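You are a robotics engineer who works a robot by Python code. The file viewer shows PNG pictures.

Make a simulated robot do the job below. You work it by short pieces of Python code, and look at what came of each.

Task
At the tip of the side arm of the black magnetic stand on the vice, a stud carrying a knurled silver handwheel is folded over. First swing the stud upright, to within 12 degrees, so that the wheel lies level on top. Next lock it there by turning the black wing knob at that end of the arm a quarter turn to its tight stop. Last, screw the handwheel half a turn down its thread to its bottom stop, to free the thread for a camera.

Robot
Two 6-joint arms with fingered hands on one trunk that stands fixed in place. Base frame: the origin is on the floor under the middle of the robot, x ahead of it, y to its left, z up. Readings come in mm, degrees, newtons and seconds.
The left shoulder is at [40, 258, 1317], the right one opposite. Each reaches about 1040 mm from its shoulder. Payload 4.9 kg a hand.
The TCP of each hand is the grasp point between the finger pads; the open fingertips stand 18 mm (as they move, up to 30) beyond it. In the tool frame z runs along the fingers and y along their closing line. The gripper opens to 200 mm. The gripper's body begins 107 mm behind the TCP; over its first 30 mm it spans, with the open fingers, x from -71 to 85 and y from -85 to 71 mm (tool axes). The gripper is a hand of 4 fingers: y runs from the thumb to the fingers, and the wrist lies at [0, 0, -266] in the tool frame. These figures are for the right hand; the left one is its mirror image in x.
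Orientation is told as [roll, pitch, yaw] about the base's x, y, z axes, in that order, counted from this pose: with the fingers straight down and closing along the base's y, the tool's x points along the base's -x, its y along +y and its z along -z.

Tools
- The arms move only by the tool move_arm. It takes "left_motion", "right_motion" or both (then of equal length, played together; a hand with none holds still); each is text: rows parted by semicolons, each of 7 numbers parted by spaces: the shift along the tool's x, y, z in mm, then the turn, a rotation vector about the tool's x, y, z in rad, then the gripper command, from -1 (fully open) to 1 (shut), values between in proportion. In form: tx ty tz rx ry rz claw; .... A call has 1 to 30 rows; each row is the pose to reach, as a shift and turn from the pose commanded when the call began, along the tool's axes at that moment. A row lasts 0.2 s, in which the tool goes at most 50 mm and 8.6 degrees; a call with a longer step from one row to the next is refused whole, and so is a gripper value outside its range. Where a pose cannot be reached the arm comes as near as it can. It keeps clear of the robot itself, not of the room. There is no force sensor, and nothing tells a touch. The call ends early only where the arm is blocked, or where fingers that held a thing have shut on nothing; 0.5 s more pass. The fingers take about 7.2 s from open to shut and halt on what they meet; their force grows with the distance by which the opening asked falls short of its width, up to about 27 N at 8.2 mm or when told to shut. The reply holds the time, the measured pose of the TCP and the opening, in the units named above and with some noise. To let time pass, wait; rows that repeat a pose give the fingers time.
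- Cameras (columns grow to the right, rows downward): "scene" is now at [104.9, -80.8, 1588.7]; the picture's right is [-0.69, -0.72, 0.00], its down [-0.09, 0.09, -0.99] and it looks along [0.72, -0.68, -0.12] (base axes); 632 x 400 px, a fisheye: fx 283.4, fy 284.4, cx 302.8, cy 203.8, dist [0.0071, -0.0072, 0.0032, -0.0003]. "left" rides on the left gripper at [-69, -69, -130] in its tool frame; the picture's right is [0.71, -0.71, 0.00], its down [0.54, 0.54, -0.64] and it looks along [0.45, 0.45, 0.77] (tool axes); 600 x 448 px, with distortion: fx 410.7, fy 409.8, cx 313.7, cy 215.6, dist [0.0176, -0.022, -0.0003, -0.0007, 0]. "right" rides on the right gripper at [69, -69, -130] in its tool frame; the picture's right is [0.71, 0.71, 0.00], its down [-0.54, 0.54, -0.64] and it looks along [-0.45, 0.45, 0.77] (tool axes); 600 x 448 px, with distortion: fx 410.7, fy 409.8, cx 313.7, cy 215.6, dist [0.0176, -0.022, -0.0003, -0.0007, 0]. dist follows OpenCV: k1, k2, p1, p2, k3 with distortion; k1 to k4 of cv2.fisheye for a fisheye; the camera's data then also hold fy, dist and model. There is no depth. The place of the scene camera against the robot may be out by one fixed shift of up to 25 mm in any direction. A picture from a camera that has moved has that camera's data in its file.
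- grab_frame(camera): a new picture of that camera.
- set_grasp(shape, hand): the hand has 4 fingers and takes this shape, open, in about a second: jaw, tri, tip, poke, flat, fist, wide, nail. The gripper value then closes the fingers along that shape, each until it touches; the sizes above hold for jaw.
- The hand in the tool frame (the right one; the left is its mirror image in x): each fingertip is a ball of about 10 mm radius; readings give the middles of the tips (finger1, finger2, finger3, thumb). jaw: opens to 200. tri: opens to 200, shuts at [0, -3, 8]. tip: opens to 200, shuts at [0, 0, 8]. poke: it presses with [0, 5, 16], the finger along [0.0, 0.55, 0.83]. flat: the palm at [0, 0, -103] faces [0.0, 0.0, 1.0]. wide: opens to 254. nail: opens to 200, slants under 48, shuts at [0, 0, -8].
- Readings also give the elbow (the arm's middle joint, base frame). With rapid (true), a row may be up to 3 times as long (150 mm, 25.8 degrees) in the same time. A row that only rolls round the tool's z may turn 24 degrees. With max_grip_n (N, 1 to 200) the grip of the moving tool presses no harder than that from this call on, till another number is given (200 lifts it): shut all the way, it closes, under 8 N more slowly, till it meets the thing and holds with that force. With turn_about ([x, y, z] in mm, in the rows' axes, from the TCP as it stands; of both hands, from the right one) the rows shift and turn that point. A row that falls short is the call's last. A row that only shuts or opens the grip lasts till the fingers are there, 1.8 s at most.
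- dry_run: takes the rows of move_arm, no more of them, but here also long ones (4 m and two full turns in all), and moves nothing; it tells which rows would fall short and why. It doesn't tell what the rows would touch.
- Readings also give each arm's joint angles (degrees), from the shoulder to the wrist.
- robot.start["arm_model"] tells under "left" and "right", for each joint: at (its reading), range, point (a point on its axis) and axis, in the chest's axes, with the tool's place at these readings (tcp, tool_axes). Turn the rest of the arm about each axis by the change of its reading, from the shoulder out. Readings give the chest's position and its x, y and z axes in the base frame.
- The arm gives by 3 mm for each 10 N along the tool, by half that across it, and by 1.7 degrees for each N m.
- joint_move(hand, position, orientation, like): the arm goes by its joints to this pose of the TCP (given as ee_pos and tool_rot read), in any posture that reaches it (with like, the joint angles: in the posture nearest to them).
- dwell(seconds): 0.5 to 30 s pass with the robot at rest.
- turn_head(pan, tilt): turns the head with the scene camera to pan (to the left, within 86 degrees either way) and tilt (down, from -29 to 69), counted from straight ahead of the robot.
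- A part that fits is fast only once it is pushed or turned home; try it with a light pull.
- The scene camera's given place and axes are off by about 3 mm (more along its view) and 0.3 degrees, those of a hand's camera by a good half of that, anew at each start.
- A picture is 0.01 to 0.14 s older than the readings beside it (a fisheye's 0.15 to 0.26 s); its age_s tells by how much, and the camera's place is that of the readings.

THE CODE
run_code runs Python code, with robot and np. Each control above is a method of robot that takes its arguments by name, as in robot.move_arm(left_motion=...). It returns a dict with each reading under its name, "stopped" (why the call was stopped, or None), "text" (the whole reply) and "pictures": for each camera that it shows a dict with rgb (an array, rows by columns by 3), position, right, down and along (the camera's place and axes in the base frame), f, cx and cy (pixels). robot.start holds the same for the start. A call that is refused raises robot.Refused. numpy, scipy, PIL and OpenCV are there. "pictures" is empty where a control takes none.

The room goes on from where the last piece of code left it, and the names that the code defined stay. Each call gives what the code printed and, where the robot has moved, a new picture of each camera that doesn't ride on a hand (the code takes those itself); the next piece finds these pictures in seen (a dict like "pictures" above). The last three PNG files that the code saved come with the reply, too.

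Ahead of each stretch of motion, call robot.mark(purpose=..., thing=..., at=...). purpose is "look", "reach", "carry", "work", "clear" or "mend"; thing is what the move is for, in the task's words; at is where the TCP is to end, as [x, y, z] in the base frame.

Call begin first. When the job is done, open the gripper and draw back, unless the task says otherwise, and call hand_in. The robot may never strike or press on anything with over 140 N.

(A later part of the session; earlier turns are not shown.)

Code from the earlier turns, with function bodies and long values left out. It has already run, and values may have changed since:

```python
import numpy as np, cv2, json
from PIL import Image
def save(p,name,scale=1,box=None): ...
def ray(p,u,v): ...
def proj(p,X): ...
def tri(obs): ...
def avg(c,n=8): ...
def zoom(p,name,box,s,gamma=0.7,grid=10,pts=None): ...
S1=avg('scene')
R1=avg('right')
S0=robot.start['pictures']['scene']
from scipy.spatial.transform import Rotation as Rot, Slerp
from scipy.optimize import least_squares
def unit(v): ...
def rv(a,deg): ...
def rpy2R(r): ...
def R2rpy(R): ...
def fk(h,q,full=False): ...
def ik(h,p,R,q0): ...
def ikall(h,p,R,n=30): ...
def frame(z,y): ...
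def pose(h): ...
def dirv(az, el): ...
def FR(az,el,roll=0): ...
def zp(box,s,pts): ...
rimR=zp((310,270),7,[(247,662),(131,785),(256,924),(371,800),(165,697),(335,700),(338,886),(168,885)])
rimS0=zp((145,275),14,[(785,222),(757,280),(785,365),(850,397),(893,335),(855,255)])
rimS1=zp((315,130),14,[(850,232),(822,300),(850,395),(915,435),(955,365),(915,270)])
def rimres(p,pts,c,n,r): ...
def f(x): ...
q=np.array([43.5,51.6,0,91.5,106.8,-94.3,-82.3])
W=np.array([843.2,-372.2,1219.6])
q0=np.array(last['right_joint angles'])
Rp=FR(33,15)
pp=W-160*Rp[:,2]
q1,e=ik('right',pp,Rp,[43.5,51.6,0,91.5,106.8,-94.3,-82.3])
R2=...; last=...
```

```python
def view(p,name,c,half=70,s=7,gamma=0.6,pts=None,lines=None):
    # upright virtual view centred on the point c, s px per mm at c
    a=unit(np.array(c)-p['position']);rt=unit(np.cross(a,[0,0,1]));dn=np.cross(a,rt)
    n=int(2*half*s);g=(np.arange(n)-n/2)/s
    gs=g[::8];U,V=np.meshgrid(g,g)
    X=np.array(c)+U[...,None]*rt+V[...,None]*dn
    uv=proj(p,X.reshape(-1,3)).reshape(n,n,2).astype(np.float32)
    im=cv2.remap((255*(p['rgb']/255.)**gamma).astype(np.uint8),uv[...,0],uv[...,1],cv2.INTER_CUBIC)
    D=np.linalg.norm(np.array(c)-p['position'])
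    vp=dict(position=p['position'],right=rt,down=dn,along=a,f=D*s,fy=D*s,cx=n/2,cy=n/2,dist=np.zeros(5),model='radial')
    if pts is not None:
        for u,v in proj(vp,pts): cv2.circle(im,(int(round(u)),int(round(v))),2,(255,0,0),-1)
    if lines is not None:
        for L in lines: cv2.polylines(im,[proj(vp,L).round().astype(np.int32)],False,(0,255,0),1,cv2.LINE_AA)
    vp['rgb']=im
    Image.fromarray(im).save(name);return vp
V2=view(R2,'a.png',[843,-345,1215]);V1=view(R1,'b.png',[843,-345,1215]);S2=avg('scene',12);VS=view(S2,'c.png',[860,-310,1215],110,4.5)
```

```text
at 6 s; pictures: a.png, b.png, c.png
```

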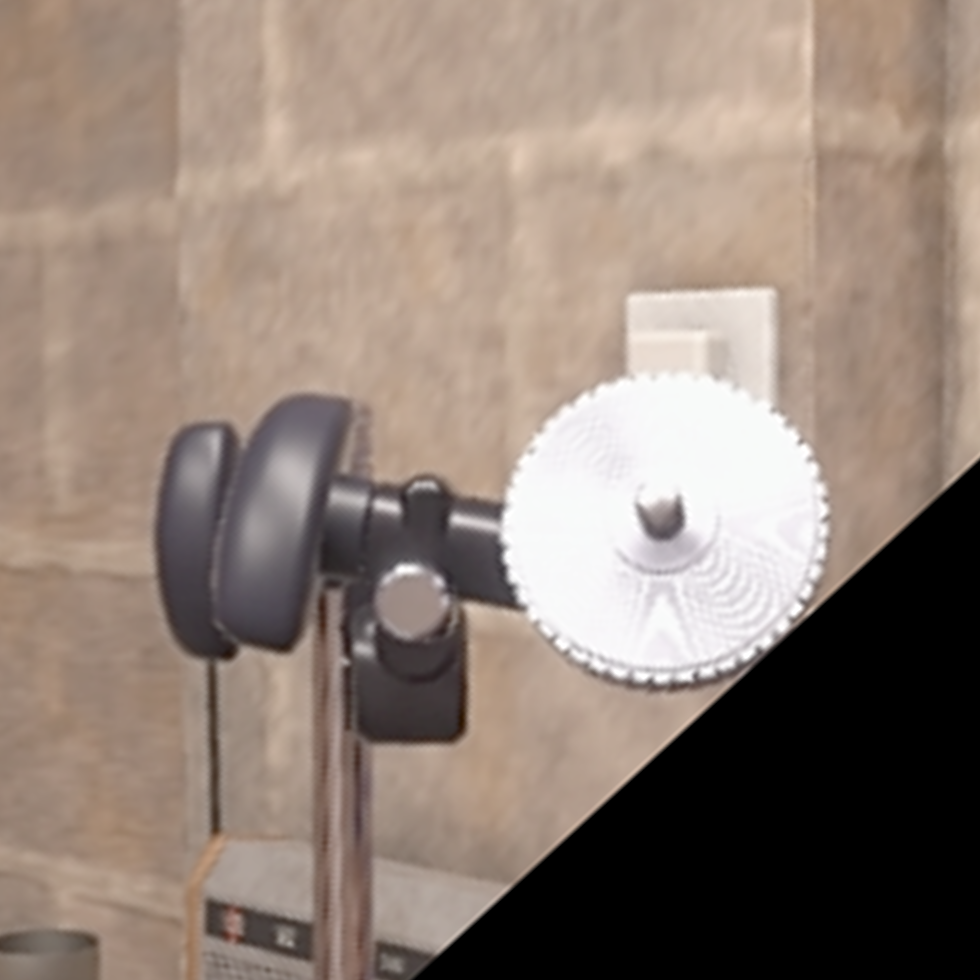

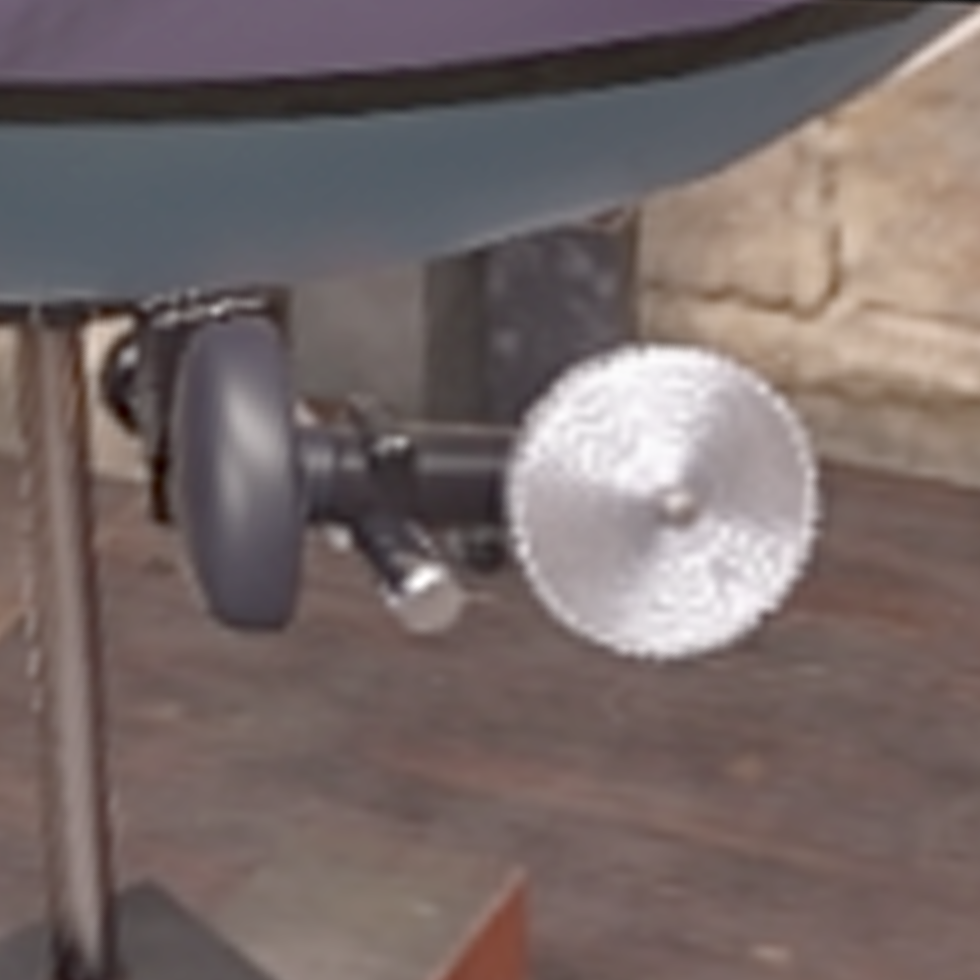

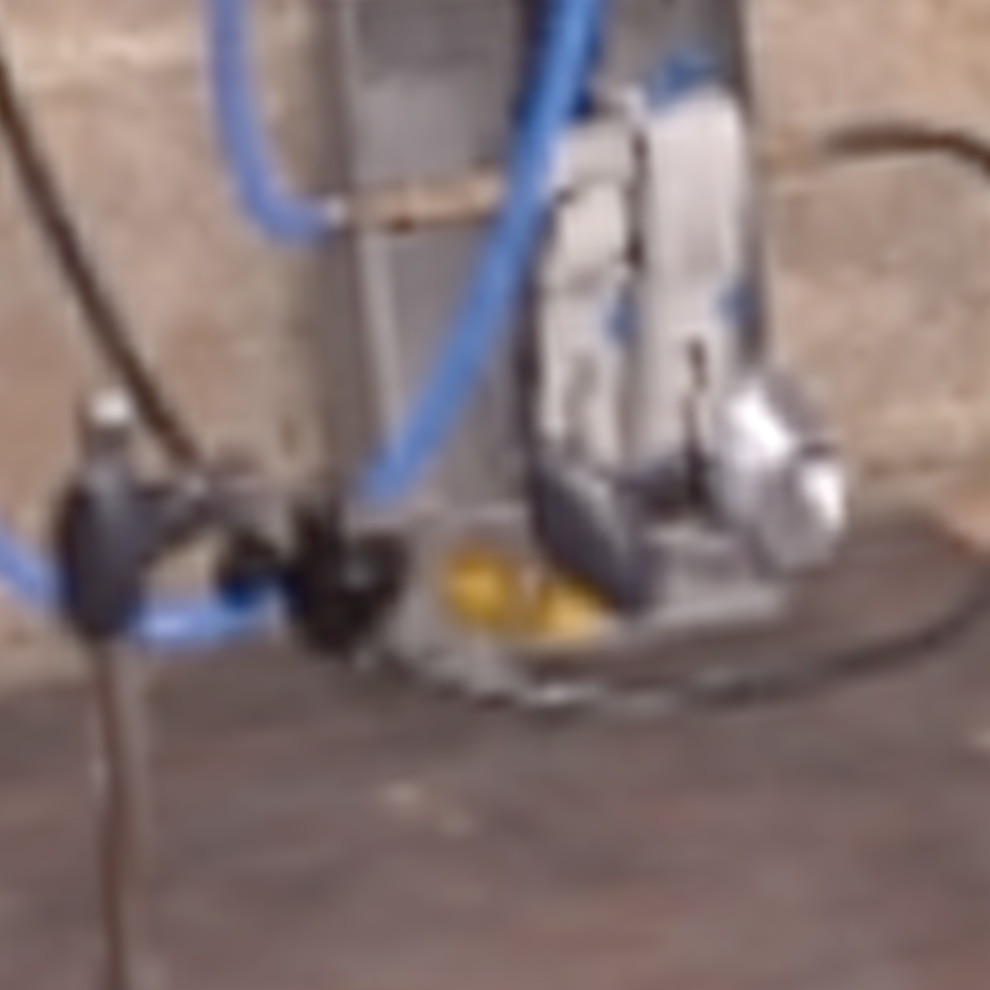

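```python
print(R2['position'])
for n,a,b in [('studtip',(659,505),(677,503)),('wheelc',(666,522),(664,502)),('rodend',(412,602),(428,601)),('clamp top',(425,485),(393,443)),('knob top',(312,397),(238,325)),('knob bot',(258,648),(255,628)),('knob neck',(328,527),(305,472)),('knob crown',(228,520),(178,470))]:
    print(n,tri([(V2,*a),(V1,*b)]))
rim2=[(668,372),(503,525),(830,520),(660,672),(552,413),(782,415),(548,622),(785,622)]
rim1=[(662,345),(507,502),(820,502),(660,660),(553,392),(773,392),(555,613),(775,613)]
def f(x):
    n=-dirv(x[3],x[4])
    return np.r_[rimres(V2,rim2,x[:3],n,x[5]),.6*np.array(rimres(V1,rim1,x[:3],n,x[5]))]
for a0,e0 in((30,30),(45,20),(55,25)):
    s=least_squares(f,[846,-374,1219,a0,e0,22]);print(s.x,s.cost)
for v in (V1,V2):
    d=unit(W-v['position']);print(np.degrees([np.arctan2(d[1],d[0]),-np.arcsin(d[2])]))
```

```text
[ 630.4 -591.3 1228.8]
studtip (array([ 853.55 , -369.121, 1213.715]), [0.5, 0.5])
wheelc (array([ 858.628, -364.968, 1210.767]), [0.1, 0.1])
rodend (array([ 833.687, -339.486, 1199.479]), [0.6, 0.6])
clamp top (array([ 847.246, -326.008, 1215.461]), [0.7, 0.7])
knob top (array([ 845.51 , -300.588, 1228.996]), [1.3, 1.3])
knob bot (array([ 824.937, -314.96 , 1192.009]), [1.4, 1.4])
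knob neck (array([ 839.407, -314.316, 1209.99 ]), [2.4, 2.4])
knob crown (array([ 831.702, -297.878, 1210.249]), [1.7, 1.7])
[ 857.434 -365.848 1211.564   43.521   27.052   22.881] 0.22512408760494895
[ 857.434 -365.848 1211.564   43.521   27.052   22.881] 0.2251240876044281
[ 857.434 -365.848 1211.564   43.521   27.052   22.881] 0.22512408760667624
[25.769 27.815]
[45.836  1.725]
at 6 s; pictures: none, as the robot has not moved
```

```python
W=np.array([858,-365.5,1211.3])
q0=np.array(last['right_joint angles'])
stand=np.array([W,[833.7,-339.5,1199.5],[832,-303,1211],[880,-290,1200],[905,-225,1240],[905,-225,1150],[905,-225,1050],[860,-230,1050],[780,-230,980]])
hp=np.array([[146,0,-13],[0,110,8],[-146,0,-13],[0,-110,8],[0,0,-100],[69,-69,-130],[100,0,-80],[-100,0,-80],[0,90,-60],[0,-90,-60]])
def jpath(q0,q1,verbose=False):
    a=fk('right',q0)[0];b=fk('right',q1)[0];L=np.linalg.norm(b-a);u=(b-a)/max(L,1e-6);off=0;sink=0;cl=1e9
    for s in np.linspace(0,1,21):
        p,R,pts=fk('right',q0+(q1-q0)*s,True)
        t=np.clip((p-a)@u,0,L);off=max(off,np.linalg.norm(p-a-t*u));sink=max(sink,min(a[2],b[2])-p[2])
        H=p+hp@R.T;cl=min(cl,np.linalg.norm(H[:,None]-stand[None],axis=2).min())
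        if verbose: print(round(s,2),p.round(),R[:,2].round(2))
    return round(off),round(sink),round(cl)
for az in (33,43):
  for el in (10,20,27,35):
    for d in (100,150):
        Rp=FR(az,el);pp=W-d*Rp[:,2]
        q1,e=ik('right',pp,Rp,[43.5,51.6,0,91.5,106.8,-94.3,-82.3]);print(az,el,d,q1.round(),round(e,1),jpath(q0,q1))
for el in (0,10,27,45,50,55):
    print(el,ik('right',W,FR(43,el),[43.5,51.6,0,91.5,106.8,-94.3,-82.3]),ik('right',np.array([873,-351,1224.]),FR(43,el),[43.5,51.6,0,91.5,106.8,-94.3,-82.3]))
```

```text
33 10 100 [  29.   46.    0.   88.  108.  -59. -115.] 0.0 (205, 22, 103)
33 10 150 [  21.   59.    0.   93.  119.  -51. -119.] 0.0 (177, 16, 144)
33 20 100 [  38.   43.    0.   87.  100.  -77. -100.] 0.0 (230, 26, 102)
33 20 150 [  33.   53.    0.   91.  109.  -73. -100.] 0.0 (209, 17, 143)
33 27 100 [ 46.  39.   0.  84.  97. -91. -92.] 0.0 (255, 34, 100)
33 27 150 [ 43.  47.   0.  88. 105. -90. -90.] 0.0 (240, 9, 142)
33 35 100 [  54.   34.    0.   79.   95. -107.  -84.] 0.0 (290, 39, 97)
33 35 150 [  54.   40.    0.   83.  102. -110.  -80.] 0.0 (279, 10, 139)
43 10 100 [  39.   43.    0.   73.  121.  -77. -123.] 0.0 (287, 44, 113)
43 10 150 [  34.   50.    0.   76.  130.  -75. -125.] 0.0 (266, 39, 157)
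43 20 100 [  47.   40.    0.   72.  112.  -90. -110.] 0.0 (304, 45, 112)
43 20 150 [  44.   47.    0.   75.  119.  -90. -109.] 0.0 (290, 38, 156)
43 27 100 [  53.   38.    0.   70.  107. -101. -103.] 0.0 (323, 50, 110)
43 27 150 [  52.   43.    0.   73.  114. -102. -100.] 0.0 (315, 28, 156)
43 35 100 [  61.   33.    0.   66.  102. -113.  -95.] 0.0 (350, 54, 108)
43 35 150 [  61.   38.    0.   68.  109. -117.  -91.] 0.0 (347, 26, 154)
0 (array([  44.86 ,   29.231,    0.   ,   61.8  ,  118.647,  -69.535, -138.301]), np.float64(6.759118825377397e-13)) (array([  47.856,   27.043,    0.   ,   59.761,  115.712,  -69.633, -137.547]), np.float64(5.180101185025396e-13))
10 (array([  48.295,   29.349,    0.   ,   63.118,  108.1  ,  -76.872, -126.107]), np.float64(1.0745744245501558e-11)) (array([  51.404,   27.037,    0.   ,   60.787,  105.297,  -77.175, -125.572]), np.float64(5.190001943761646e-13))
27 (array([  57.099,   26.708,    0.   ,   60.57 ,   94.841,  -94.556, -110.08 ]), np.float64(6.842886529540871e-13)) (array([  60.404,   24.378,    0.   ,   57.397,   92.112,  -94.475, -110.299]), np.float64(8.566218451097776e-13))
45 (array([  69.128,   21.174,    0.   ,   50.639,   82.852, -113.099, -100.004]), np.float64(5.143504657825478e-13)) (array([  73.023,   19.077,    0.   ,   45.613,   79.437, -111.288, -101.614]), np.float64(4.200497299055749e-13))
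50 (array([  72.96 ,   19.406,    0.   ,   46.145,   78.965, -116.911,  -98.687]), np.float64(7.90697743491789e-13)) (array([  77.292,   17.4  ,    0.   ,   40.085,   75.063, -114.179, -100.965]), np.float64(1.0046317068902508e-12))
55 (array([  77.187,   17.61 ,    0.   ,   40.483,   74.412, -119.569,  -98.281]), np.float64(1.2464161340791112e-12)) (array([  82.371,   15.696,    0.   ,   32.614,   69.665, -115.383, -101.612]), np.float64(1.0994853735937693e-12))
at 6 s; pictures: none, as the robot has not moved
```

```python
for az in (22,26,30):
  for el in (0,5,10,15):
    for d in (100,120):
        Rp=FR(az,el);pp=W-d*dirv(36,15)
        q1,e=ik('right',pp,Rp,[30,51.6,0,91.5,106.8,-54.3,-112.3]);print(az,el,d,q1.round(),round(e,1),jpath(q0,q1))
```

```text
22 0 100 [  21.   46.    0.   96.   93.  -35. -113.] 0.0 (145, 12, 89)
22 0 120 [  18.   51.    0.   98.   97.  -32. -114.] 0.0 (134, 9, 106)
22 5 100 [  23.   47.    0.   96.   89.  -42. -104.] 0.0 (150, 10, 88)
22 5 120 [  20.   52.    0.   98.   92.  -39. -105.] 0.0 (139, 7, 105)
22 10 100 [ 26.  46.   0.  96.  86. -51. -98.] 0.0 (159, 10, 87)
22 10 120 [ 23.  52.   0.  98.  90. -48. -98.] 0.0 (149, 7, 104)
22 15 100 [ 29.  45.   0.  96.  85. -60. -92.] 0.0 (172, 11, 86)
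22 15 120 [ 27.  50.   0.  98.  88. -57. -92.] 0.0 (162, 8, 103)
26 0 100 [  23.   46.    0.   93.  104.  -39. -121.] 0.0 (166, 18, 93)
26 0 120 [  20.   51.    0.   95.  109.  -36. -123.] 0.0 (155, 16, 111)
26 5 100 [  25.   47.    0.   93.   99.  -46. -112.] 0.0 (169, 15, 93)
26 5 120 [  22.   52.    0.   95.  102.  -43. -113.] 0.0 (159, 13, 110)
26 10 100 [  28.   47.    0.   93.   95.  -53. -105.] 0.0 (177, 14, 92)
26 10 120 [  25.   51.    0.   95.   98.  -50. -105.] 0.0 (167, 11, 110)
26 15 100 [ 31.  46.   0.  93.  93. -62. -98.] 0.0 (188, 15, 91)
26 15 120 [ 28.  50.   0.  95.  96. -59. -98.] 0.0 (179, 11, 109)
30 0 100 [  25.   46.    0.   89.  113.  -44. -127.] 0.0 (187, 25, 98)
30 0 120 [  22.   51.    0.   91.  117.  -42. -129.] 0.0 (177, 23, 115)
30 5 100 [  27.   46.    0.   90.  107.  -50. -118.] 0.0 (190, 22, 98)
30 5 120 [  24.   51.    0.   91.  111.  -48. -119.] 0.0 (181, 19, 115)
30 10 100 [  30.   46.    0.   90.  102.  -57. -110.] 0.0 (197, 20, 97)
30 10 120 [  27.   51.    0.   92.  106.  -55. -111.] 0.0 (187, 17, 115)
30 15 100 [  33.   45.    0.   89.   99.  -65. -104.] 0.0 (207, 19, 97)
30 15 120 [  30.   50.    0.   91.  103.  -63. -104.] 0.0 (198, 16, 114)
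at 6 s; pictures: none, as the robot has not moved
```

```python
Rp=FR(24,5);pp=W-120*dirv(36,15)
q1,e=ik('right',pp,Rp,[30,51.6,0,91.5,106.8,-54.3,-112.3]);print(q1,e,jpath(q0,q1))
fl=lambda a:[float(v) for v in a]
robot.mark(purpose="reach", thing="knurled silver handwheel on the folded stud", at=fl(pp))
def show():
    print({k:last[k] for k in ['t','stopped','right_ee_pos','right_tool_rot','right_opening','right_fingertips','right_joint angles']})
try:
    last=robot.joint_move(hand='right',position=fl(pp),orientation=fl(R2rpy(Rp)),like=fl(q1))
    show()
    R3=avg('right');save(R3,'a.png',2);V3=view(R3,'b.png',[850,-340,1212])
except robot.Refused as ex: print('refused',ex)
```

```text
[  21.153   51.863    0.      96.665   97.522  -40.601 -109.082] 1.1221510761312784e-12 (149, 10, 108)
{'t': 8.5, 'stopped': None, 'right_ee_pos': [764.0, -432.9, 1242.5], 'right_tool_rot': [1.6, -84.9, 22.1], 'right_opening': 199.2, 'right_fingertips': [[145.7, 0.0, -13.4], [0.0, 109.3, 8.5], [-145.5, 0.8, -13.4], [-0.6, -109.9, 7.6]], 'right_joint angles': [-33.1, 127.9, 0.0, 96.8, 83.1, 41.4, -76.7]}
at 9 s; pictures: scene, a.png, b.png
```

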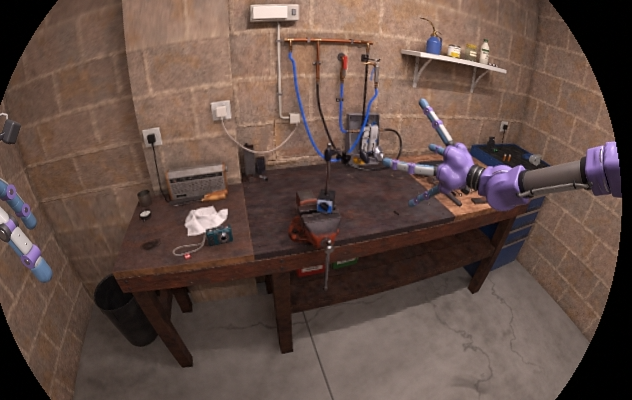

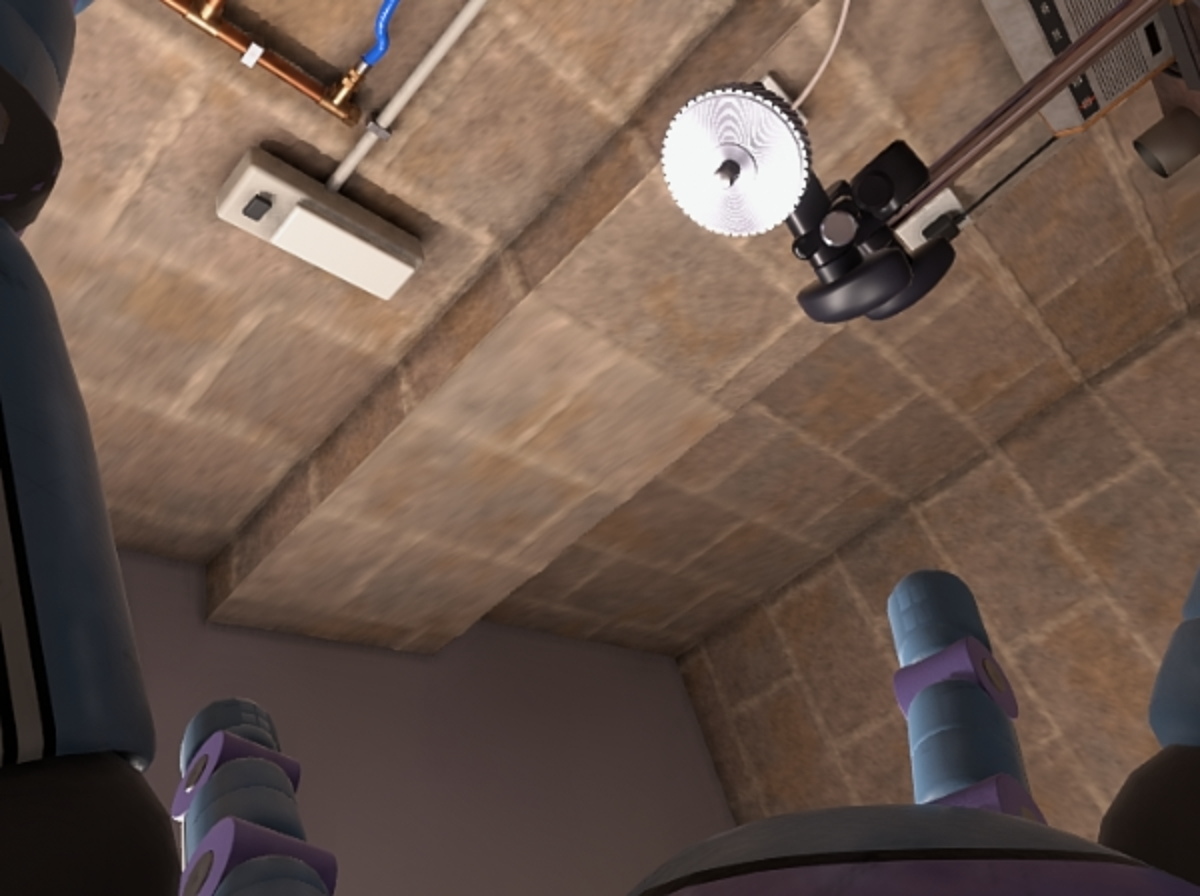

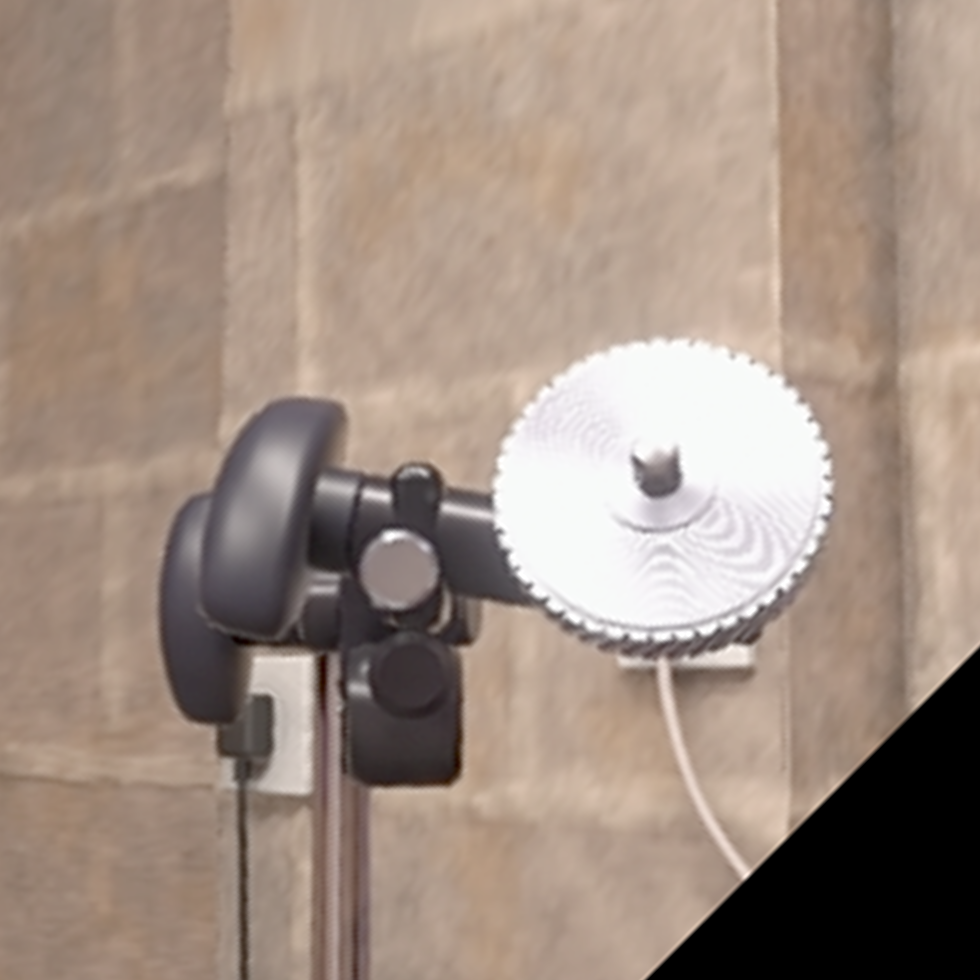

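```python
print(last['text'])
cmd=(pp.copy(),Rp.copy())
def rows(path):
    p0,Rr=cmd;o=[]
    for p,R,g in path:
        o.append(' '.join('%.4f'%v for v in np.r_[Rr.T@(p-p0),Rot.from_matrix(Rr.T@R).as_rotvec(),g]))
    return '; '.join(o)
def dry(path):
    try: return robot.dry_run(right_motion=rows(path))['text']
    except robot.Refused as ex: return 'REFUSED '+str(ex)
WU=np.array([873,-351,1224.]);KN=np.array([833,-308,1211.])
for n,p,R in [('grasp0',W,FR(43,0)),('grasp27',W,FR(43,27)),('up',WU,FR(43,50)),('up0',WU,FR(0,45)),('knob',KN,FR(-47,10))]:
    print(n,dry([(p,R,-1)]));print(*ikall('right',p,R,16),sep='\n')
print(*ikall('right',pp,Rp,30),sep='\n')
```

```text
t: 8.5
left_ee_pos: [328.4, 365.0, 1351.8]
left_tool_rot: [0.0, 0.0, 0.0]
left_opening: 200.0
left_shape: jaw
left_fingertips: [[-109.6, -0.7, 7.9], [0.2, 110.0, 7.8], [109.8, -0.3, 6.8], [0.0, -109.5, 8.2]]
left_joint angles: [24.2, 145.7, 0.0, 122.5, -64.0, 104.8, -105.4]
left_elbow: [-55.9, 467.1, 1611.1]
right_ee_pos: [764.0, -432.9, 1242.5]
right_tool_rot: [1.6, -84.9, 22.1]
right_opening: 199.2
right_shape: tip
right_fingertips: [[145.7, 0.0, -13.4], [0.0, 109.3, 8.5], [-145.5, 0.8, -13.4], [-0.6, -109.9, 7.6]]
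right_joint angles: [-33.1, 127.9, 0.0, 96.8, 83.1, 41.4, -76.7]
right_elbow: [193.3, -552.8, 1492.5]
chest position: [-0.3, -0.3, 1316.7]
chest axes: [[1.0, 0.0, 0.0], [0.0, 1.0, 0.0], [0.0, 0.0, 1.0]]
head pan, tilt: [-9.9, 33.0]
grasp0 right hand would fall short: row 1 (row 1: joint 2 at its end (1 is at the shoulder); short by 28.0 mm and 5.0 degrees; another posture of the arm reaches the last pose)
right fingertips at the last pose, as now bent (base frame): [[849.0, -374.0, 1065.0], [790.0, -280.0, 1211.0], [849.0, -374.0, 1357.0], [939.0, -440.0, 1211.0]]
[ 44.86   29.238   0.     61.813 -99.652  69.557   3.408]
[  44.86    29.231    0.      61.8    118.647  -69.535 -138.301]
grasp27 right hand would fall short: row 1 (row 1: joint 2 at its end (1 is at the shoulder); short by 38.0 mm and 9.0 degrees; another posture of the arm reaches the last pose)
right fingertips at the last pose, as now bent (base frame): [[801.0, -419.0, 1087.0], [789.0, -281.0, 1208.0], [898.0, -328.0, 1347.0], [938.0, -441.0, 1208.0]]
[  57.099   26.709    0.      60.585 -142.05    94.584   13.039]
[  57.099   26.708    0.      60.57    94.841  -94.556 -110.08 ]
up right hand would fall short: row 1 (row 1: joint 2 at its end (1 is at the shoulder); short by 71.0 mm and 25.0 degrees; another posture of the arm reaches the last pose)
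right fingertips at the last pose, as now bent (base frame): [[785.0, -433.0, 1140.0], [802.0, -268.0, 1218.0], [949.0, -280.0, 1328.0], [952.0, -428.0, 1218.0]]
[  77.292   17.4      0.      40.085   75.063 -114.179 -100.965]
up0 right hand would fall short: row 1 (row 1: joint 2 at its end (1 is at the shoulder); short by 80.0 mm and 26.0 degrees; another posture of the arm reaches the last pose)
right fingertips at the last pose, as now bent (base frame): [[761.0, -351.0, 1130.0], [879.0, -242.0, 1218.0], [967.0, -351.0, 1336.0], [879.0, -461.0, 1218.0]]
[ 60.165  10.219   0.     73.002 155.675 107.283  52.831]
[  60.165   10.228    0.      72.993   44.053 -107.251  -58.799]
knob right hand would fall short: row 1 (row 1: joint 2 at its end (1 is at the shoulder); short by 104.0 mm and 50.0 degrees; no clear posture reaches the last pose from here; it does with the tool turned by [-2.0, 2.0, -15.0] degrees about the base axes)
right fingertips at the last pose, as now bent (base frame): [[807.0, -280.0, 1069.0], [918.0, -239.0, 1210.0], [842.0, -317.0, 1357.0], [758.0, -389.0, 1210.0]]
[ 41.821 -17.349   0.     79.771  85.828  75.472 115.63 ]
[ 41.819 -17.339   0.     79.785 -51.846 -75.453 -22.065]
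[  21.152   51.874    0.      96.681 -103.451   40.62    49.967]
[  21.153   51.863    0.      96.665   97.522  -40.601 -109.082]
[-33.255 128.123   0.     96.679 -75.419 -41.715 124.747]
at 9 s; pictures: scene
```

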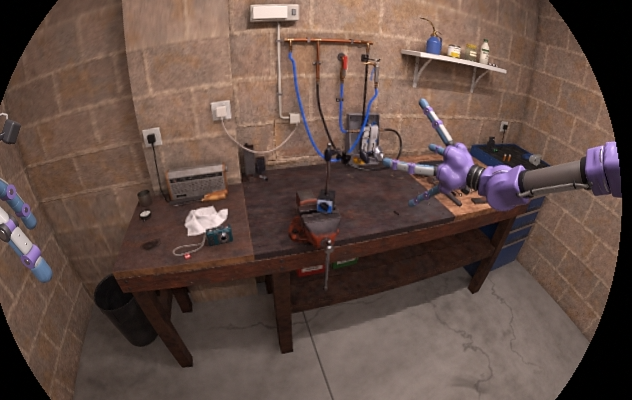

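```python
def jfull(q0,q1):
    (a,Ra),(b,Rb)=fk('right',q0),fk('right',q1)
    hp2=np.r_[hp,[[0,0,-266],[0,0,0]]]
    Ha,Hb=a+hp2@Ra.T,b+hp2@Rb.T
    for s in np.linspace(0,1,11):
        p,R=fk('right',q0+(q1-q0)*s);H=p+hp2@R.T
        print(round(s,1),p.round(),'dev',np.linalg.norm(H-(Ha+(Hb-Ha)*s),axis=1).round(),'low',H[:,2].min().round(),'rot',np.degrees(Rot.from_matrix(Ra.T@R).as_rotvec()).round())
jfull(q0,q1)
for az in (-30,-40,-47,-55):
    for el in (0,10,20,30):
        t=dry([(KN,FR(az,el),-1)]).split('\n')[0]
        print(az,el,ik('right',KN,FR(az,el),[41,-17,0,80,-50,-75,-22])[0].round(),t[t.find('degrees;')+8:])
```

```text
0.0 [ 713. -456. 1260.] dev [0. 0. 0. 0. 0. 0. 0. 0. 0. 0. 0. 0.] low 1123.0 rot [ 0. -0.  0.]
0.1 [ 724. -497. 1285.] dev [49. 47. 53. 60. 38. 38. 39. 44. 38. 50. 23. 51.] low 1142.0 rot [ 8. -6. -2.]
0.2 [ 730. -536. 1298.] dev [ 90.  88.  97. 110.  70.  70.  73.  80.  72.  92.  42.  94.] low 1154.0 rot [ 15. -11.  -2.]
0.3 [ 733. -569. 1301.] dev [122. 122. 131. 148.  96.  95.  99. 108.  99. 124.  55. 128.] low 1155.0 rot [ 21. -13.  -1.]
0.4 [ 735. -592. 1294.] dev [141. 145. 153. 172. 112. 111. 115. 126. 118. 145.  63. 150.] low 1148.0 rot [ 26. -14.  -0.]
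0.5 [ 738. -602. 1279.] dev [148. 155. 163. 182. 119. 117. 122. 134. 126. 153.  65. 159.] low 1134.0 rot [ 29. -13.   2.]
0.6 [ 742. -597. 1262.] dev [141. 152. 159. 176. 116. 114. 117. 130. 123. 148.  63. 155.] low 1117.0 rot [ 29. -12.   4.]
0.7 [ 749. -576. 1246.] dev [122. 133. 140. 155. 102. 101. 102. 115. 108. 130.  55. 136.] low 1101.0 rot [ 27. -10.   5.]
0.8 [ 756. -540. 1235.] dev [ 92. 101. 107. 118.  77.  77.  77.  88.  82.  99.  41. 103.] low 1091.0 rot [23. -9.  5.]
0.9 [ 762. -492. 1233.] dev [51. 55. 60. 66. 43. 43. 43. 49. 45. 55. 23. 57.] low 1089.0 rot [17. -9.  4.]
1.0 [ 764. -434. 1242.] dev [0. 0. 0. 0. 0. 0. 0. 0. 0. 0. 0. 0.] low 1098.0 rot [  9. -10.   1.]
-30 0 [ 30. -12.   0.  93. -45. -50. -40.]  another posture of the arm reaches the last pose)
-30 10 [ 35. -12.   0.  94. -31. -65. -45.]  another posture of the arm reaches the last pose)
-30 20 [ 40. -11.   0.  92. -18. -80. -44.]  another posture of the arm reaches the last pose)
-30 30 [ 46.  -9.   0.  88.  -6. -96. -40.]  another posture of the arm reaches the last pose)
-40 0 [ 34. -16.   0.  85. -60. -58. -26.]  no clear posture reaches the last pose from here; it does with the tool turned by [10.0, 11.0, 0.0] degrees about the base axes)
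-40 10 [ 38. -16.   0.  86. -45. -70. -32.]  no clear posture reaches the last pose from here; it does with the tool turned by [5.0, 9.0, -10.0] degrees about the base axes)
-40 20 [ 44. -15.   0.  85. -31. -84. -33.]  another posture of the arm reaches the last pose)
-40 30 [ 49. -12.   0.  82. -17. -98. -30.]  another posture of the arm reaches the last pose)
-47 0 [ 38. -17.   0.  79. -67. -65. -16.]  no clear posture reaches the last pose from here; it does with the tool turned by [0.0, 0.0, -15.0] degrees about the base axes)
-47 10 [ 42. -17.   0.  80. -52. -75. -22.]  no clear posture reaches the last pose from here; it does with the tool turned by [-2.0, 2.0, -15.0] degrees about the base axes)
-47 20 [ 47. -16.   0.  79. -37. -88. -24.]  another posture of the arm reaches the last pose)
-47 30 [  52.  -14.    0.   76.  -22. -101.  -21.]  another posture of the arm reaches the last pose)
-55 0 [ 43. -18.   0.  70. -71. -76.  -5.]  no clear posture reaches the last pose from here; it does with the tool turned by [9.0, 6.0, -11.0] degrees about the base axes)
-55 10 [ 47. -18.   0.  71. -56. -84. -11.]  no clear posture reaches the last pose from here; it does with the tool turned by [8.0, 8.0, -10.0] degrees about the base axes)
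-55 20 [ 51. -17.   0.  70. -42. -94. -12.]  another posture of the arm reaches the last pose)
-55 30 [  56.  -15.    0.   68.  -26. -105.  -10.]  another posture of the arm reaches the last pose)
at 9 s; pictures: scene
```

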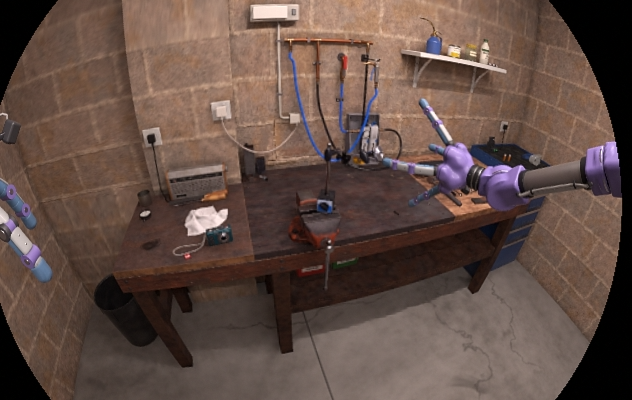

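```python
q0=np.array(last['right_joint angles'])
for az,el,d in [(24,5,120),(24,0,110),(28,0,110),(15,5,110),(10,5,100),(5,5,100),(0,5,100)]:
    Rq=FR(az,el);pq=W-d*dirv(36,15)
    q1,e=ik('right',pq,Rq,[30,51.6,0,91.5,90,-54.3,-112.3]);print(az,el,d,q1.round(),round(e,1),jpath(q0,q1))
q1,e=ik('right',pp,Rp,[30,51.6,0,91.5,90,-54.3,-112.3]);jfull(q0,q1)
```

```text
24 5 120 [  21.   52.    0.   97.   98.  -41. -109.] 0.0 (155, 17, 112)
24 0 110 [  20.   49.    0.   95.  101.  -35. -118.] 0.0 (164, 21, 104)
28 0 110 [  22.   49.    0.   92.  111.  -40. -125.] 0.0 (182, 25, 109)
15 5 110 [ 20.  48.   0. 102.  71. -39. -88.] 0.0 (125, 20, 87)
10 5 100 [ 21.  43.   0. 104.  57. -42. -78.] 0.0 (117, 27, 69)
5 5 100 [ 21.  40.   0. 106.  45. -45. -68.] 0.0 (111, 36, 60)
0 5 100 [ 22.  36.   0. 108.  36. -50. -61.] 0.0 (110, 48, 52)
0.0 [ 764. -434. 1242.] dev [0. 0. 0. 0. 0. 0. 0. 0. 0. 0. 0. 0.] low 1098.0 rot [-0. -0.  0.]
0.1 [ 758. -486. 1256.] dev [56. 50. 50. 61. 45. 49. 49. 45. 44. 54. 33. 54.] low 1112.0 rot [ 6. -1. -2.]
0.2 [ 750. -528. 1263.] dev [ 99.  91.  92. 110.  82.  87.  87.  82.  80.  98.  59.  98.] low 1118.0 rot [11. -1. -2.]
0.3 [ 741. -560. 1262.] dev [131. 121. 123. 146. 108. 115. 115. 110. 107. 130.  78. 130.] low 1117.0 rot [14. -1. -2.]
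0.4 [ 735. -580. 1255.] dev [149. 140. 143. 168. 125. 131. 131. 128. 123. 149.  89. 149.] low 1111.0 rot [16.  0. -1.]
0.5 [ 732. -586. 1245.] dev [153. 146. 151. 175. 130. 136. 136. 134. 129. 156.  93. 156.] low 1101.0 rot [17.  1. -0.]
0.6 [ 733. -580. 1235.] dev [145. 140. 147. 168. 125. 130. 129. 130. 123. 149.  89. 149.] low 1091.0 rot [16.  1.  1.]
0.7 [ 738. -560. 1227.] dev [125. 121. 129. 146. 108. 113. 112. 114. 107. 130.  78. 130.] low 1084.0 rot [14.  2.  2.]
0.8 [ 746. -528. 1225.] dev [ 93.  91.  98. 110.  82.  85.  84.  86.  80.  98.  59.  98.] low 1081.0 rot [10.  2.  2.]
0.9 [ 756. -485. 1229.] dev [51. 50. 55. 61. 45. 48. 46. 48. 44. 55. 33. 54.] low 1085.0 rot [6. 1. 1.]
1.0 [ 764. -434. 1242.] dev [0. 0. 0. 0. 0. 0. 0. 0. 0. 0. 0. 0.] low 1098.0 rot [-0. -0. -0.]
at 9 s; pictures: none, as the robot has not moved
```

```python
robot.mark(purpose="reach", thing="knurled silver handwheel on the folded stud", at=fl(pp))
try:
    last=robot.joint_move(hand='right',position=fl(pp),orientation=fl(R2rpy(Rp)),like=[60.,10.,0.,97.,40.,-80.,-109.])
    show()
except robot.Refused as ex: print('refused',ex)
```

```text
{'t': 8.9, 'stopped': None, 'right_ee_pos': [764.0, -432.9, 1242.8], 'right_tool_rot': [1.6, -84.9, 22.1], 'right_opening': 199.2, 'right_fingertips': [[145.7, 0.0, -13.4], [0.0, 109.3, 8.5], [-145.5, 0.8, -13.4], [-0.6, -109.9, 7.6]], 'right_joint angles': [-33.0, 127.9, 0.0, 96.8, 83.2, 41.3, -76.8]}
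at 9 s; pictures: scene
```

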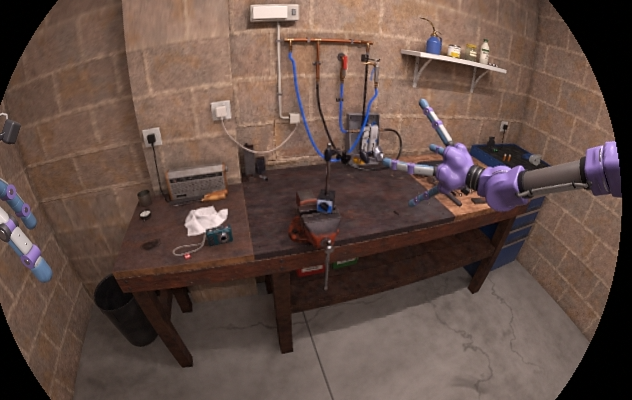

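```python
q0=np.array(last['right_joint angles'])
qa,_=ik('right',pp,Rp,q0)
qg,_=ik('right',W-80*dirv(43,10),FR(43,10),[30,51.6,0,91.5,90,-54.3,-112.3]);print(qa,qg)
for n in (12,17,20,25,29):
    path=[fk('right',qa+(qg-qa)*s)+(-1,) for s in np.linspace(0,1,n+1)[1:]]+[(W,FR(43,10),-1)]
    print(n,dry(path).split('\n')[0])
r=robot.dry_run(right_motion=rows(path));print({k:v for k,v in r.items() if k!='pictures'})
```

```text
[-33.258 128.114   0.     96.664  82.975  41.736 -76.822] [  41.037   39.728    0.      71.48   118.224  -77.042 -123.458]
12 every row is in reach
17 every row is in reach
20 every row is in reach
25 every row is in reach
29 every row is in reach
{'stopped': None, 'text': 'every row is in reach\nright fingertips at the last pose, as now bent (base frame): [[830.0, -392.0, 1070.0], [789.0, -280.0, 1210.0], [867.0, -357.0, 1357.0], [939.0, -441.0, 1210.0]]', 'every row is in reach': '', 'right fingertips at the last pose, as now bent (base frame)': [[830.0, -392.0, 1070.0], [789.0, -280.0, 1210.0], [867.0, -357.0, 1357.0], [939.0, -441.0, 1210.0]]}
at 9 s; pictures: scene
```

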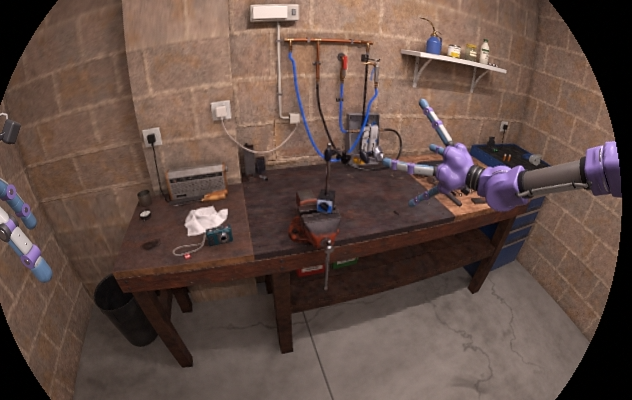

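```python
for n,a,b,c in [('studtip',(659,505),(677,503),(655,460)),('wheelc',(666,522),(664,502),(664,484)),('rodend',(412,602),(428,601),(398,571)),('clamp top',(425,485),(393,443),(415,472))]:
    print(n,tri([(V2,*a),(V1,*b),(V3,*c)]))
rim3=[(668,338),(494,490),(833,482),(660,641),(540,388),(790,385),(540,595),(790,588)]
def f(x):
    n=-dirv(x[3],x[4])
    return np.r_[rimres(V2,rim2,x[:3],n,x[5]),.6*np.array(rimres(V1,rim1,x[:3],n,x[5])),rimres(V3,rim3,x[:3],n,x[5])]
s=least_squares(f,[846,-374,1219,45,27,22]);print(s.x,s.cost)
d=unit(W-V3['position']);print(np.degrees([np.arctan2(d[1],d[0]),-np.arcsin(d[2])]))
def steps(path):
    P=[cmd]+[(p,R) for p,R,g in path]
    return (round(max(np.linalg.norm(P[i+1][0]-P[i][0]) for i in range(len(path))),1),round(max(np.degrees(Rot.from_matrix(P[i][1].T@P[i+1][1]).magnitude()) for i in range(len(path))),1))
for d in (50,60):
  qg,_=ik('right',W-d*dirv(43,5),FR(43,5),[30,51.6,0,91.5,90,-54.3,-112.3]);print(qg,jpath(qa,qg))
  for n in (18,20,22,24,26):
    path=[fk('right',qa+(qg-qa)*s)+(-1,) for s in np.linspace(0,1,n+1)[1:]]
    print(n,steps(path),dry(path+[(W,FR(43,5),-1),(WU,FR(43,50),-1)]).split('\n')[0])
for p,R,g in path: print(p.round(),R[:,2].round(2))
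```

```text
studtip (array([ 853.388, -369.361, 1213.892]), [0.7, 0.4, 0.3])
wheelc (array([ 858.491, -365.444, 1211.089]), [0.5, 0.3, 0.7])
rodend (array([ 833.508, -339.712, 1199.669]), [0.7, 0.5, 0.2])
clamp top (array([ 847.295, -326.025, 1215.472]), [0.8, 0.7, 0.1])
[ 857.744 -365.986 1211.465   41.533   22.327   22.794] 1.8198264572018892
[44.432 -5.539]
[  41.317   35.72     0.      68.327  119.178  -72.751 -130.484] (298, 45, 79)
18 (np.float64(62.3), np.float64(8.4)) every row is in reach
20 (np.float64(56.2), np.float64(7.6)) every row is in reach
22 (np.float64(51.2), np.float64(6.9)) every row is in reach
24 (np.float64(47.1), np.float64(6.4)) every row is in reach
26 (np.float64(43.5), np.float64(5.9)) every row is in reach
[  40.3     37.061    0.      69.274  120.545  -72.63  -130.397] (293, 43, 87)
18 (np.float64(60.1), np.float64(8.3)) every row is in reach
20 (np.float64(54.3), np.float64(7.5)) every row is in reach
22 (np.float64(49.5), np.float64(6.8)) every row is in reach
24 (np.float64(45.4), np.float64(6.3)) every row is in reach
26 (np.float64(42.0), np.float64(5.8)) every row is in reach
[ 767. -470. 1258.] [ 0.94  0.34 -0.07]
[ 767. -506. 1271.] [ 0.96  0.27 -0.06]
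[ 765. -540. 1281.] [ 0.98  0.21 -0.06]
[ 762. -573. 1289.] [ 0.99  0.15 -0.05]
[ 757. -603. 1293.] [ 0.99  0.1  -0.05]
[ 751. -630. 1294.] [ 1.    0.05 -0.06]
[ 746. -655. 1293.] [ 1.    0.01 -0.07]
[ 740. -676. 1288.] [ 1.   -0.02 -0.08]
[ 735. -694. 1281.] [ 0.99 -0.05 -0.1 ]
[ 731. -708. 1272.] [ 0.99 -0.07 -0.12]
[ 728. -718. 1261.] [ 0.99 -0.07 -0.14]
[ 727. -723. 1249.] [ 0.98 -0.07 -0.16]
[ 727. -724. 1237.] [ 0.98 -0.06 -0.18]
[ 729. -721. 1224.] [ 0.98 -0.04 -0.2 ]
[ 733. -714. 1212.] [ 0.98 -0.   -0.21]
[ 738. -702. 1201.] [ 0.97  0.03 -0.23]
[ 745. -686. 1191.] [ 0.97  0.08 -0.23]
[ 753. -667. 1183.] [ 0.96  0.14 -0.24]
[ 762. -644. 1177.] [ 0.95  0.2  -0.23]
[ 771. -617. 1174.] [ 0.94  0.26 -0.23]
[ 780. -587. 1174.] [ 0.92  0.33 -0.21]
[ 789. -555. 1176.] [ 0.9  0.4 -0.2]
[ 798. -520. 1182.] [ 0.86  0.47 -0.17]
[ 805. -484. 1191.] [ 0.83  0.54 -0.15]
[ 811. -446. 1202.] [ 0.78  0.61 -0.12]
[ 814. -406. 1217.] [ 0.73  0.68 -0.09]
at 9 s; pictures: scene
```

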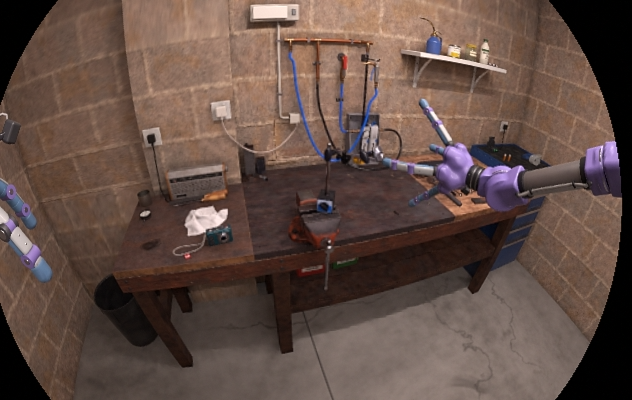

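```python
# calibrate scene offset with hand-camera points
print('post', tri([(V3,340,900),(V1,62,600)]))
print('knob2 bottom',tri([(V2,203,658),(V3,207,720),(R1,432,389.5)]))
print('scene proj',proj(S1,[W,[835,-306,1211]]),proj(S0,[W,[835,-306,1211],[833.5,-339.7,1199.7]]))
def f(x):
    a=dict(S1);a['position']=S1['position']+x;b=dict(S0);b['position']=S0['position']+x
    return np.r_[(proj(a,[W])-[377.8,153.3]).ravel(),(proj(b,[W])-[203.6,296.7]).ravel(),(proj(a,[[834,-306,1211]])-[363,156.5]).ravel(),(proj(b,[[834,-306,1211]])-[188.5,303]).ravel(),x*.02]
so=least_squares(f,np.zeros(3));print(so.x,so.fun)
S1c=dict(S1,position=S1['position']+so.x);S0c=dict(S0,position=S0['position']+so.x)
print('postbase',tri([(S1c,325.5,194),(R1,402.5,322.5),(S0c,163.3,345)]))
print('posttop',tri([(S1c,328.5,143),(V2,345,400),(S0c,153.7,296)]))
print('knob2',tri([(S1c,327,155),(V2,198,540),(V3,200,606),(S0c,153.8,306.5)]))
print('knob1',tri([(S1c,363,156.5),(V2,278,522),(V3,268,518),(V1,238,476),(S0c,188.5,303)]))
print('block',tri([(S1c,344,160),(V2,410,690),(V3,405,720),(S0c,172,309)]))
```

```text
post (array([ 902.161, -229.747, 1139.359]), [2.8, 2.8])
knob2 bottom (array([ 886.973, -207.379, 1176.381]), [1.6, 0.4, 1.2])
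scene proj [[374.118 153.351]
 [358.413 157.41 ]] [[198.871 298.232]
 [183.663 305.971]
 [194.827 306.818]]
[-23.423  24.128   8.861] [ 0.135 -0.57  -0.482 -0.44   0.115  0.223  0.261  0.793 -0.468  0.483  0.177]
postbase (array([ 916.271, -216.477, 1041.444]), [0.4, 0.2, 0.3])
posttop (array([ 913.021, -218.356, 1227.423]), [1.4, 0.1, 1.5])
knob2 (array([ 885.734, -207.154, 1200.759]), [0.5, 1.7, 1.0, 3.2])
knob1 (array([ 835.581, -306.087, 1210.543]), [0.5, 2.2, 1.3, 1.0, 2.1])
block (array([ 892.526, -266.14 , 1176.411]), [0.1, 2.2, 1.1, 1.2])
at 9 s; pictures: none, as the robot has not moved
```

```python
W=np.array([858.1,-365.7,1211.3])
C0=np.array([846.0,-324.8,1208.0]) # barrel axis at the rod
h=dirv(-46,10)
n0=-dirv(40,25)
def closest(a,u,b,v):
    t=np.linalg.lstsq(np.array([u,-v]).T,b-a,rcond=None)[0];return a+t[0]*u,b+t[1]*v,t
print(closest(C0,h,W,n0))
A=closest(C0,h,W,n0)[0]
for ang in (-60,-66,-70): print(ang,rv(h,ang)@n0,A+rv(h,ang)@(W-A))
def seg(a,b,r,n=12): return [np.r_[np.array(a)+(np.array(b,float)-a)*t,r] for t in np.linspace(0,1,n)]
ST={'rod':seg([835,-338,1199.7],[925,-248,1199.7],6,30),'barrel':seg(C0-18*h,C0+45*h,8),'knob':seg([844,-301,1225],[827,-313,1196],10),'post':seg([915,-217,1040],[915,-217,1230],7,30),'knob2':seg([886,-206,1183],[886,-206,1218],11)+seg([886,-206,1200],[935,-240,1200],11),'block':seg([880,-279,1180],[905,-254,1180],16),'base':seg([916,-216,1010],[916,-216,1011],50,2),'vice':seg([800,-220,920],[1000,-220,920],85)}
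def handpts(op,shape='tip'):
    o={};r=op/2+10
    for nm,dv,rr in (('f1',[1,0],r),('f2',[0,1],r),('f3',[-1,0],r),('th',[0,-1],r)):
        dv=np.array(dv);zz=8
        if shape=='tip' and nm in('f1','f3'): rr=146;zz=-13
        mid=(rr+55)/2+14*max(0,(110-rr)/100)
        o[nm]=seg(np.r_[dv*rr,zz],np.r_[dv*mid,(zz-130)/2],11,14)+seg(np.r_[dv*mid,(zz-130)/2],np.r_[dv*55,-130],15)
    o['palm']=[np.array([0,0,-165,68.])];o['cam']=[np.array([69,-69,-135,25.])]
    return o
def clear(p,R,op,shape='tip',skip=()):
    res=[]
    for k,v in handpts(op,shape).items():
        v=np.array(v);X=p+v[:,:3]@R.T
        for k2,w in ST.items():
            if k2 in skip: continue
            w=np.array(w);res.append((round(float((np.linalg.norm(X[:,None]-w[None,:,:3],axis=2)-v[:,3:4]-w[:,3][None]).min()),1),k,k2))
    return sorted(res)[:2]
hperp=unit(h-n0*(h@n0));yv=np.cross(n0,hperp);print(yv)
for lean in (20,30,40):
    zg=np.sin(np.radians(lean))*hperp-np.cos(np.radians(lean))*n0
    Rg=frame(zg,yv);pg=W-3.3*n0-8*zg
    q=[40,20,0,90,40,-70,0]
    for ang in (0,-22,-44,-66):
        Q=rv(h,ang);p=A+Q@(pg-A);q,e=ik('right',p,Q@Rg,q);print(lean,ang,(Q@zg).round(2),q.round(),round(e,1),clear(p,Q@Rg,46))
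```

```text
(array([ 873.153, -352.917, 1201.108]), array([ 873.516, -352.764, 1201.916]), array([ 39.691, -22.205]))
-60 [-0.047 -0.097  0.994] [ 872.771 -354.467 1223.273]
-66 [ 0.028 -0.026  0.999] [ 874.432 -352.869 1223.294]
-70 [0.078 0.022 0.997] [ 875.519 -351.789 1223.176]
[0.404 0.17  0.899]
20 0 [ 0.86  0.28 -0.44] [ 45.  24.   0.  85.  65. -81.   4.] 0.0 [(18.2, 'th', 'barrel'), (19.8, 'f2', 'barrel')]
20 -22 [ 0.68  0.18 -0.71] [  60.   17.    0.   72.   61. -109.    5.] 0.0 [(18.2, 'th', 'barrel'), (19.8, 'f2', 'barrel')]
20 -44 [ 0.46  0.   -0.89] [  76.    9.    0.   50.   48. -123.   -0.] 0.0 [(18.2, 'th', 'barrel'), (19.8, 'f2', 'barrel')]
20 -66 [ 0.21 -0.22 -0.95] [  97.    2.    0.   10.   24. -112.  -12.] 15.7 [(18.2, 'th', 'barrel'), (19.8, 'f2', 'barrel')]
30 0 [ 0.9   0.11 -0.42] [ 42.  19.   0.  90.  49. -81.  11.] 0.0 [(18.2, 'th', 'barrel'), (19.8, 'f2', 'barrel')]
30 -22 [ 0.74  0.02 -0.67] [  56.   13.    0.   79.   47. -106.    6.] 0.0 [(18.2, 'th', 'barrel'), (19.8, 'f2', 'barrel')]
30 -44 [ 0.54 -0.14 -0.83] [  69.    6.    0.   62.   37. -119.   -0.] 0.0 [(18.2, 'th', 'barrel'), (19.8, 'f2', 'barrel')]
30 -66 [ 0.32 -0.34 -0.88] [  85.    0.    0.   31.   20. -118.  -10.] 0.0 [(18.2, 'th', 'barrel'), (19.8, 'f2', 'barrel')]
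40 0 [ 0.91 -0.06 -0.4 ] [ 41.  13.   0.  93.  32. -80.  15.] 0.0 [(18.2, 'th', 'barrel'), (19.1, 'th', 'rod')]
40 -22 [ 0.78 -0.14 -0.61] [  52.    8.    0.   84.   31. -101.    7.] 0.0 [(18.2, 'th', 'barrel'), (19.8, 'f2', 'barrel')]
40 -44 [ 0.61 -0.27 -0.74] [  63.    3.    0.   70.   24. -113.   -3.] 0.0 [(18.2, 'th', 'barrel'), (19.8, 'f2', 'barrel')]
40 -66 [ 0.42 -0.44 -0.79] [  74.   -2.    0.   49.   11. -117.  -12.] 0.0 [(18.2, 'th', 'barrel'), (19.8, 'f2', 'barrel')]
at 9 s; pictures: none, as the robot has not moved
```

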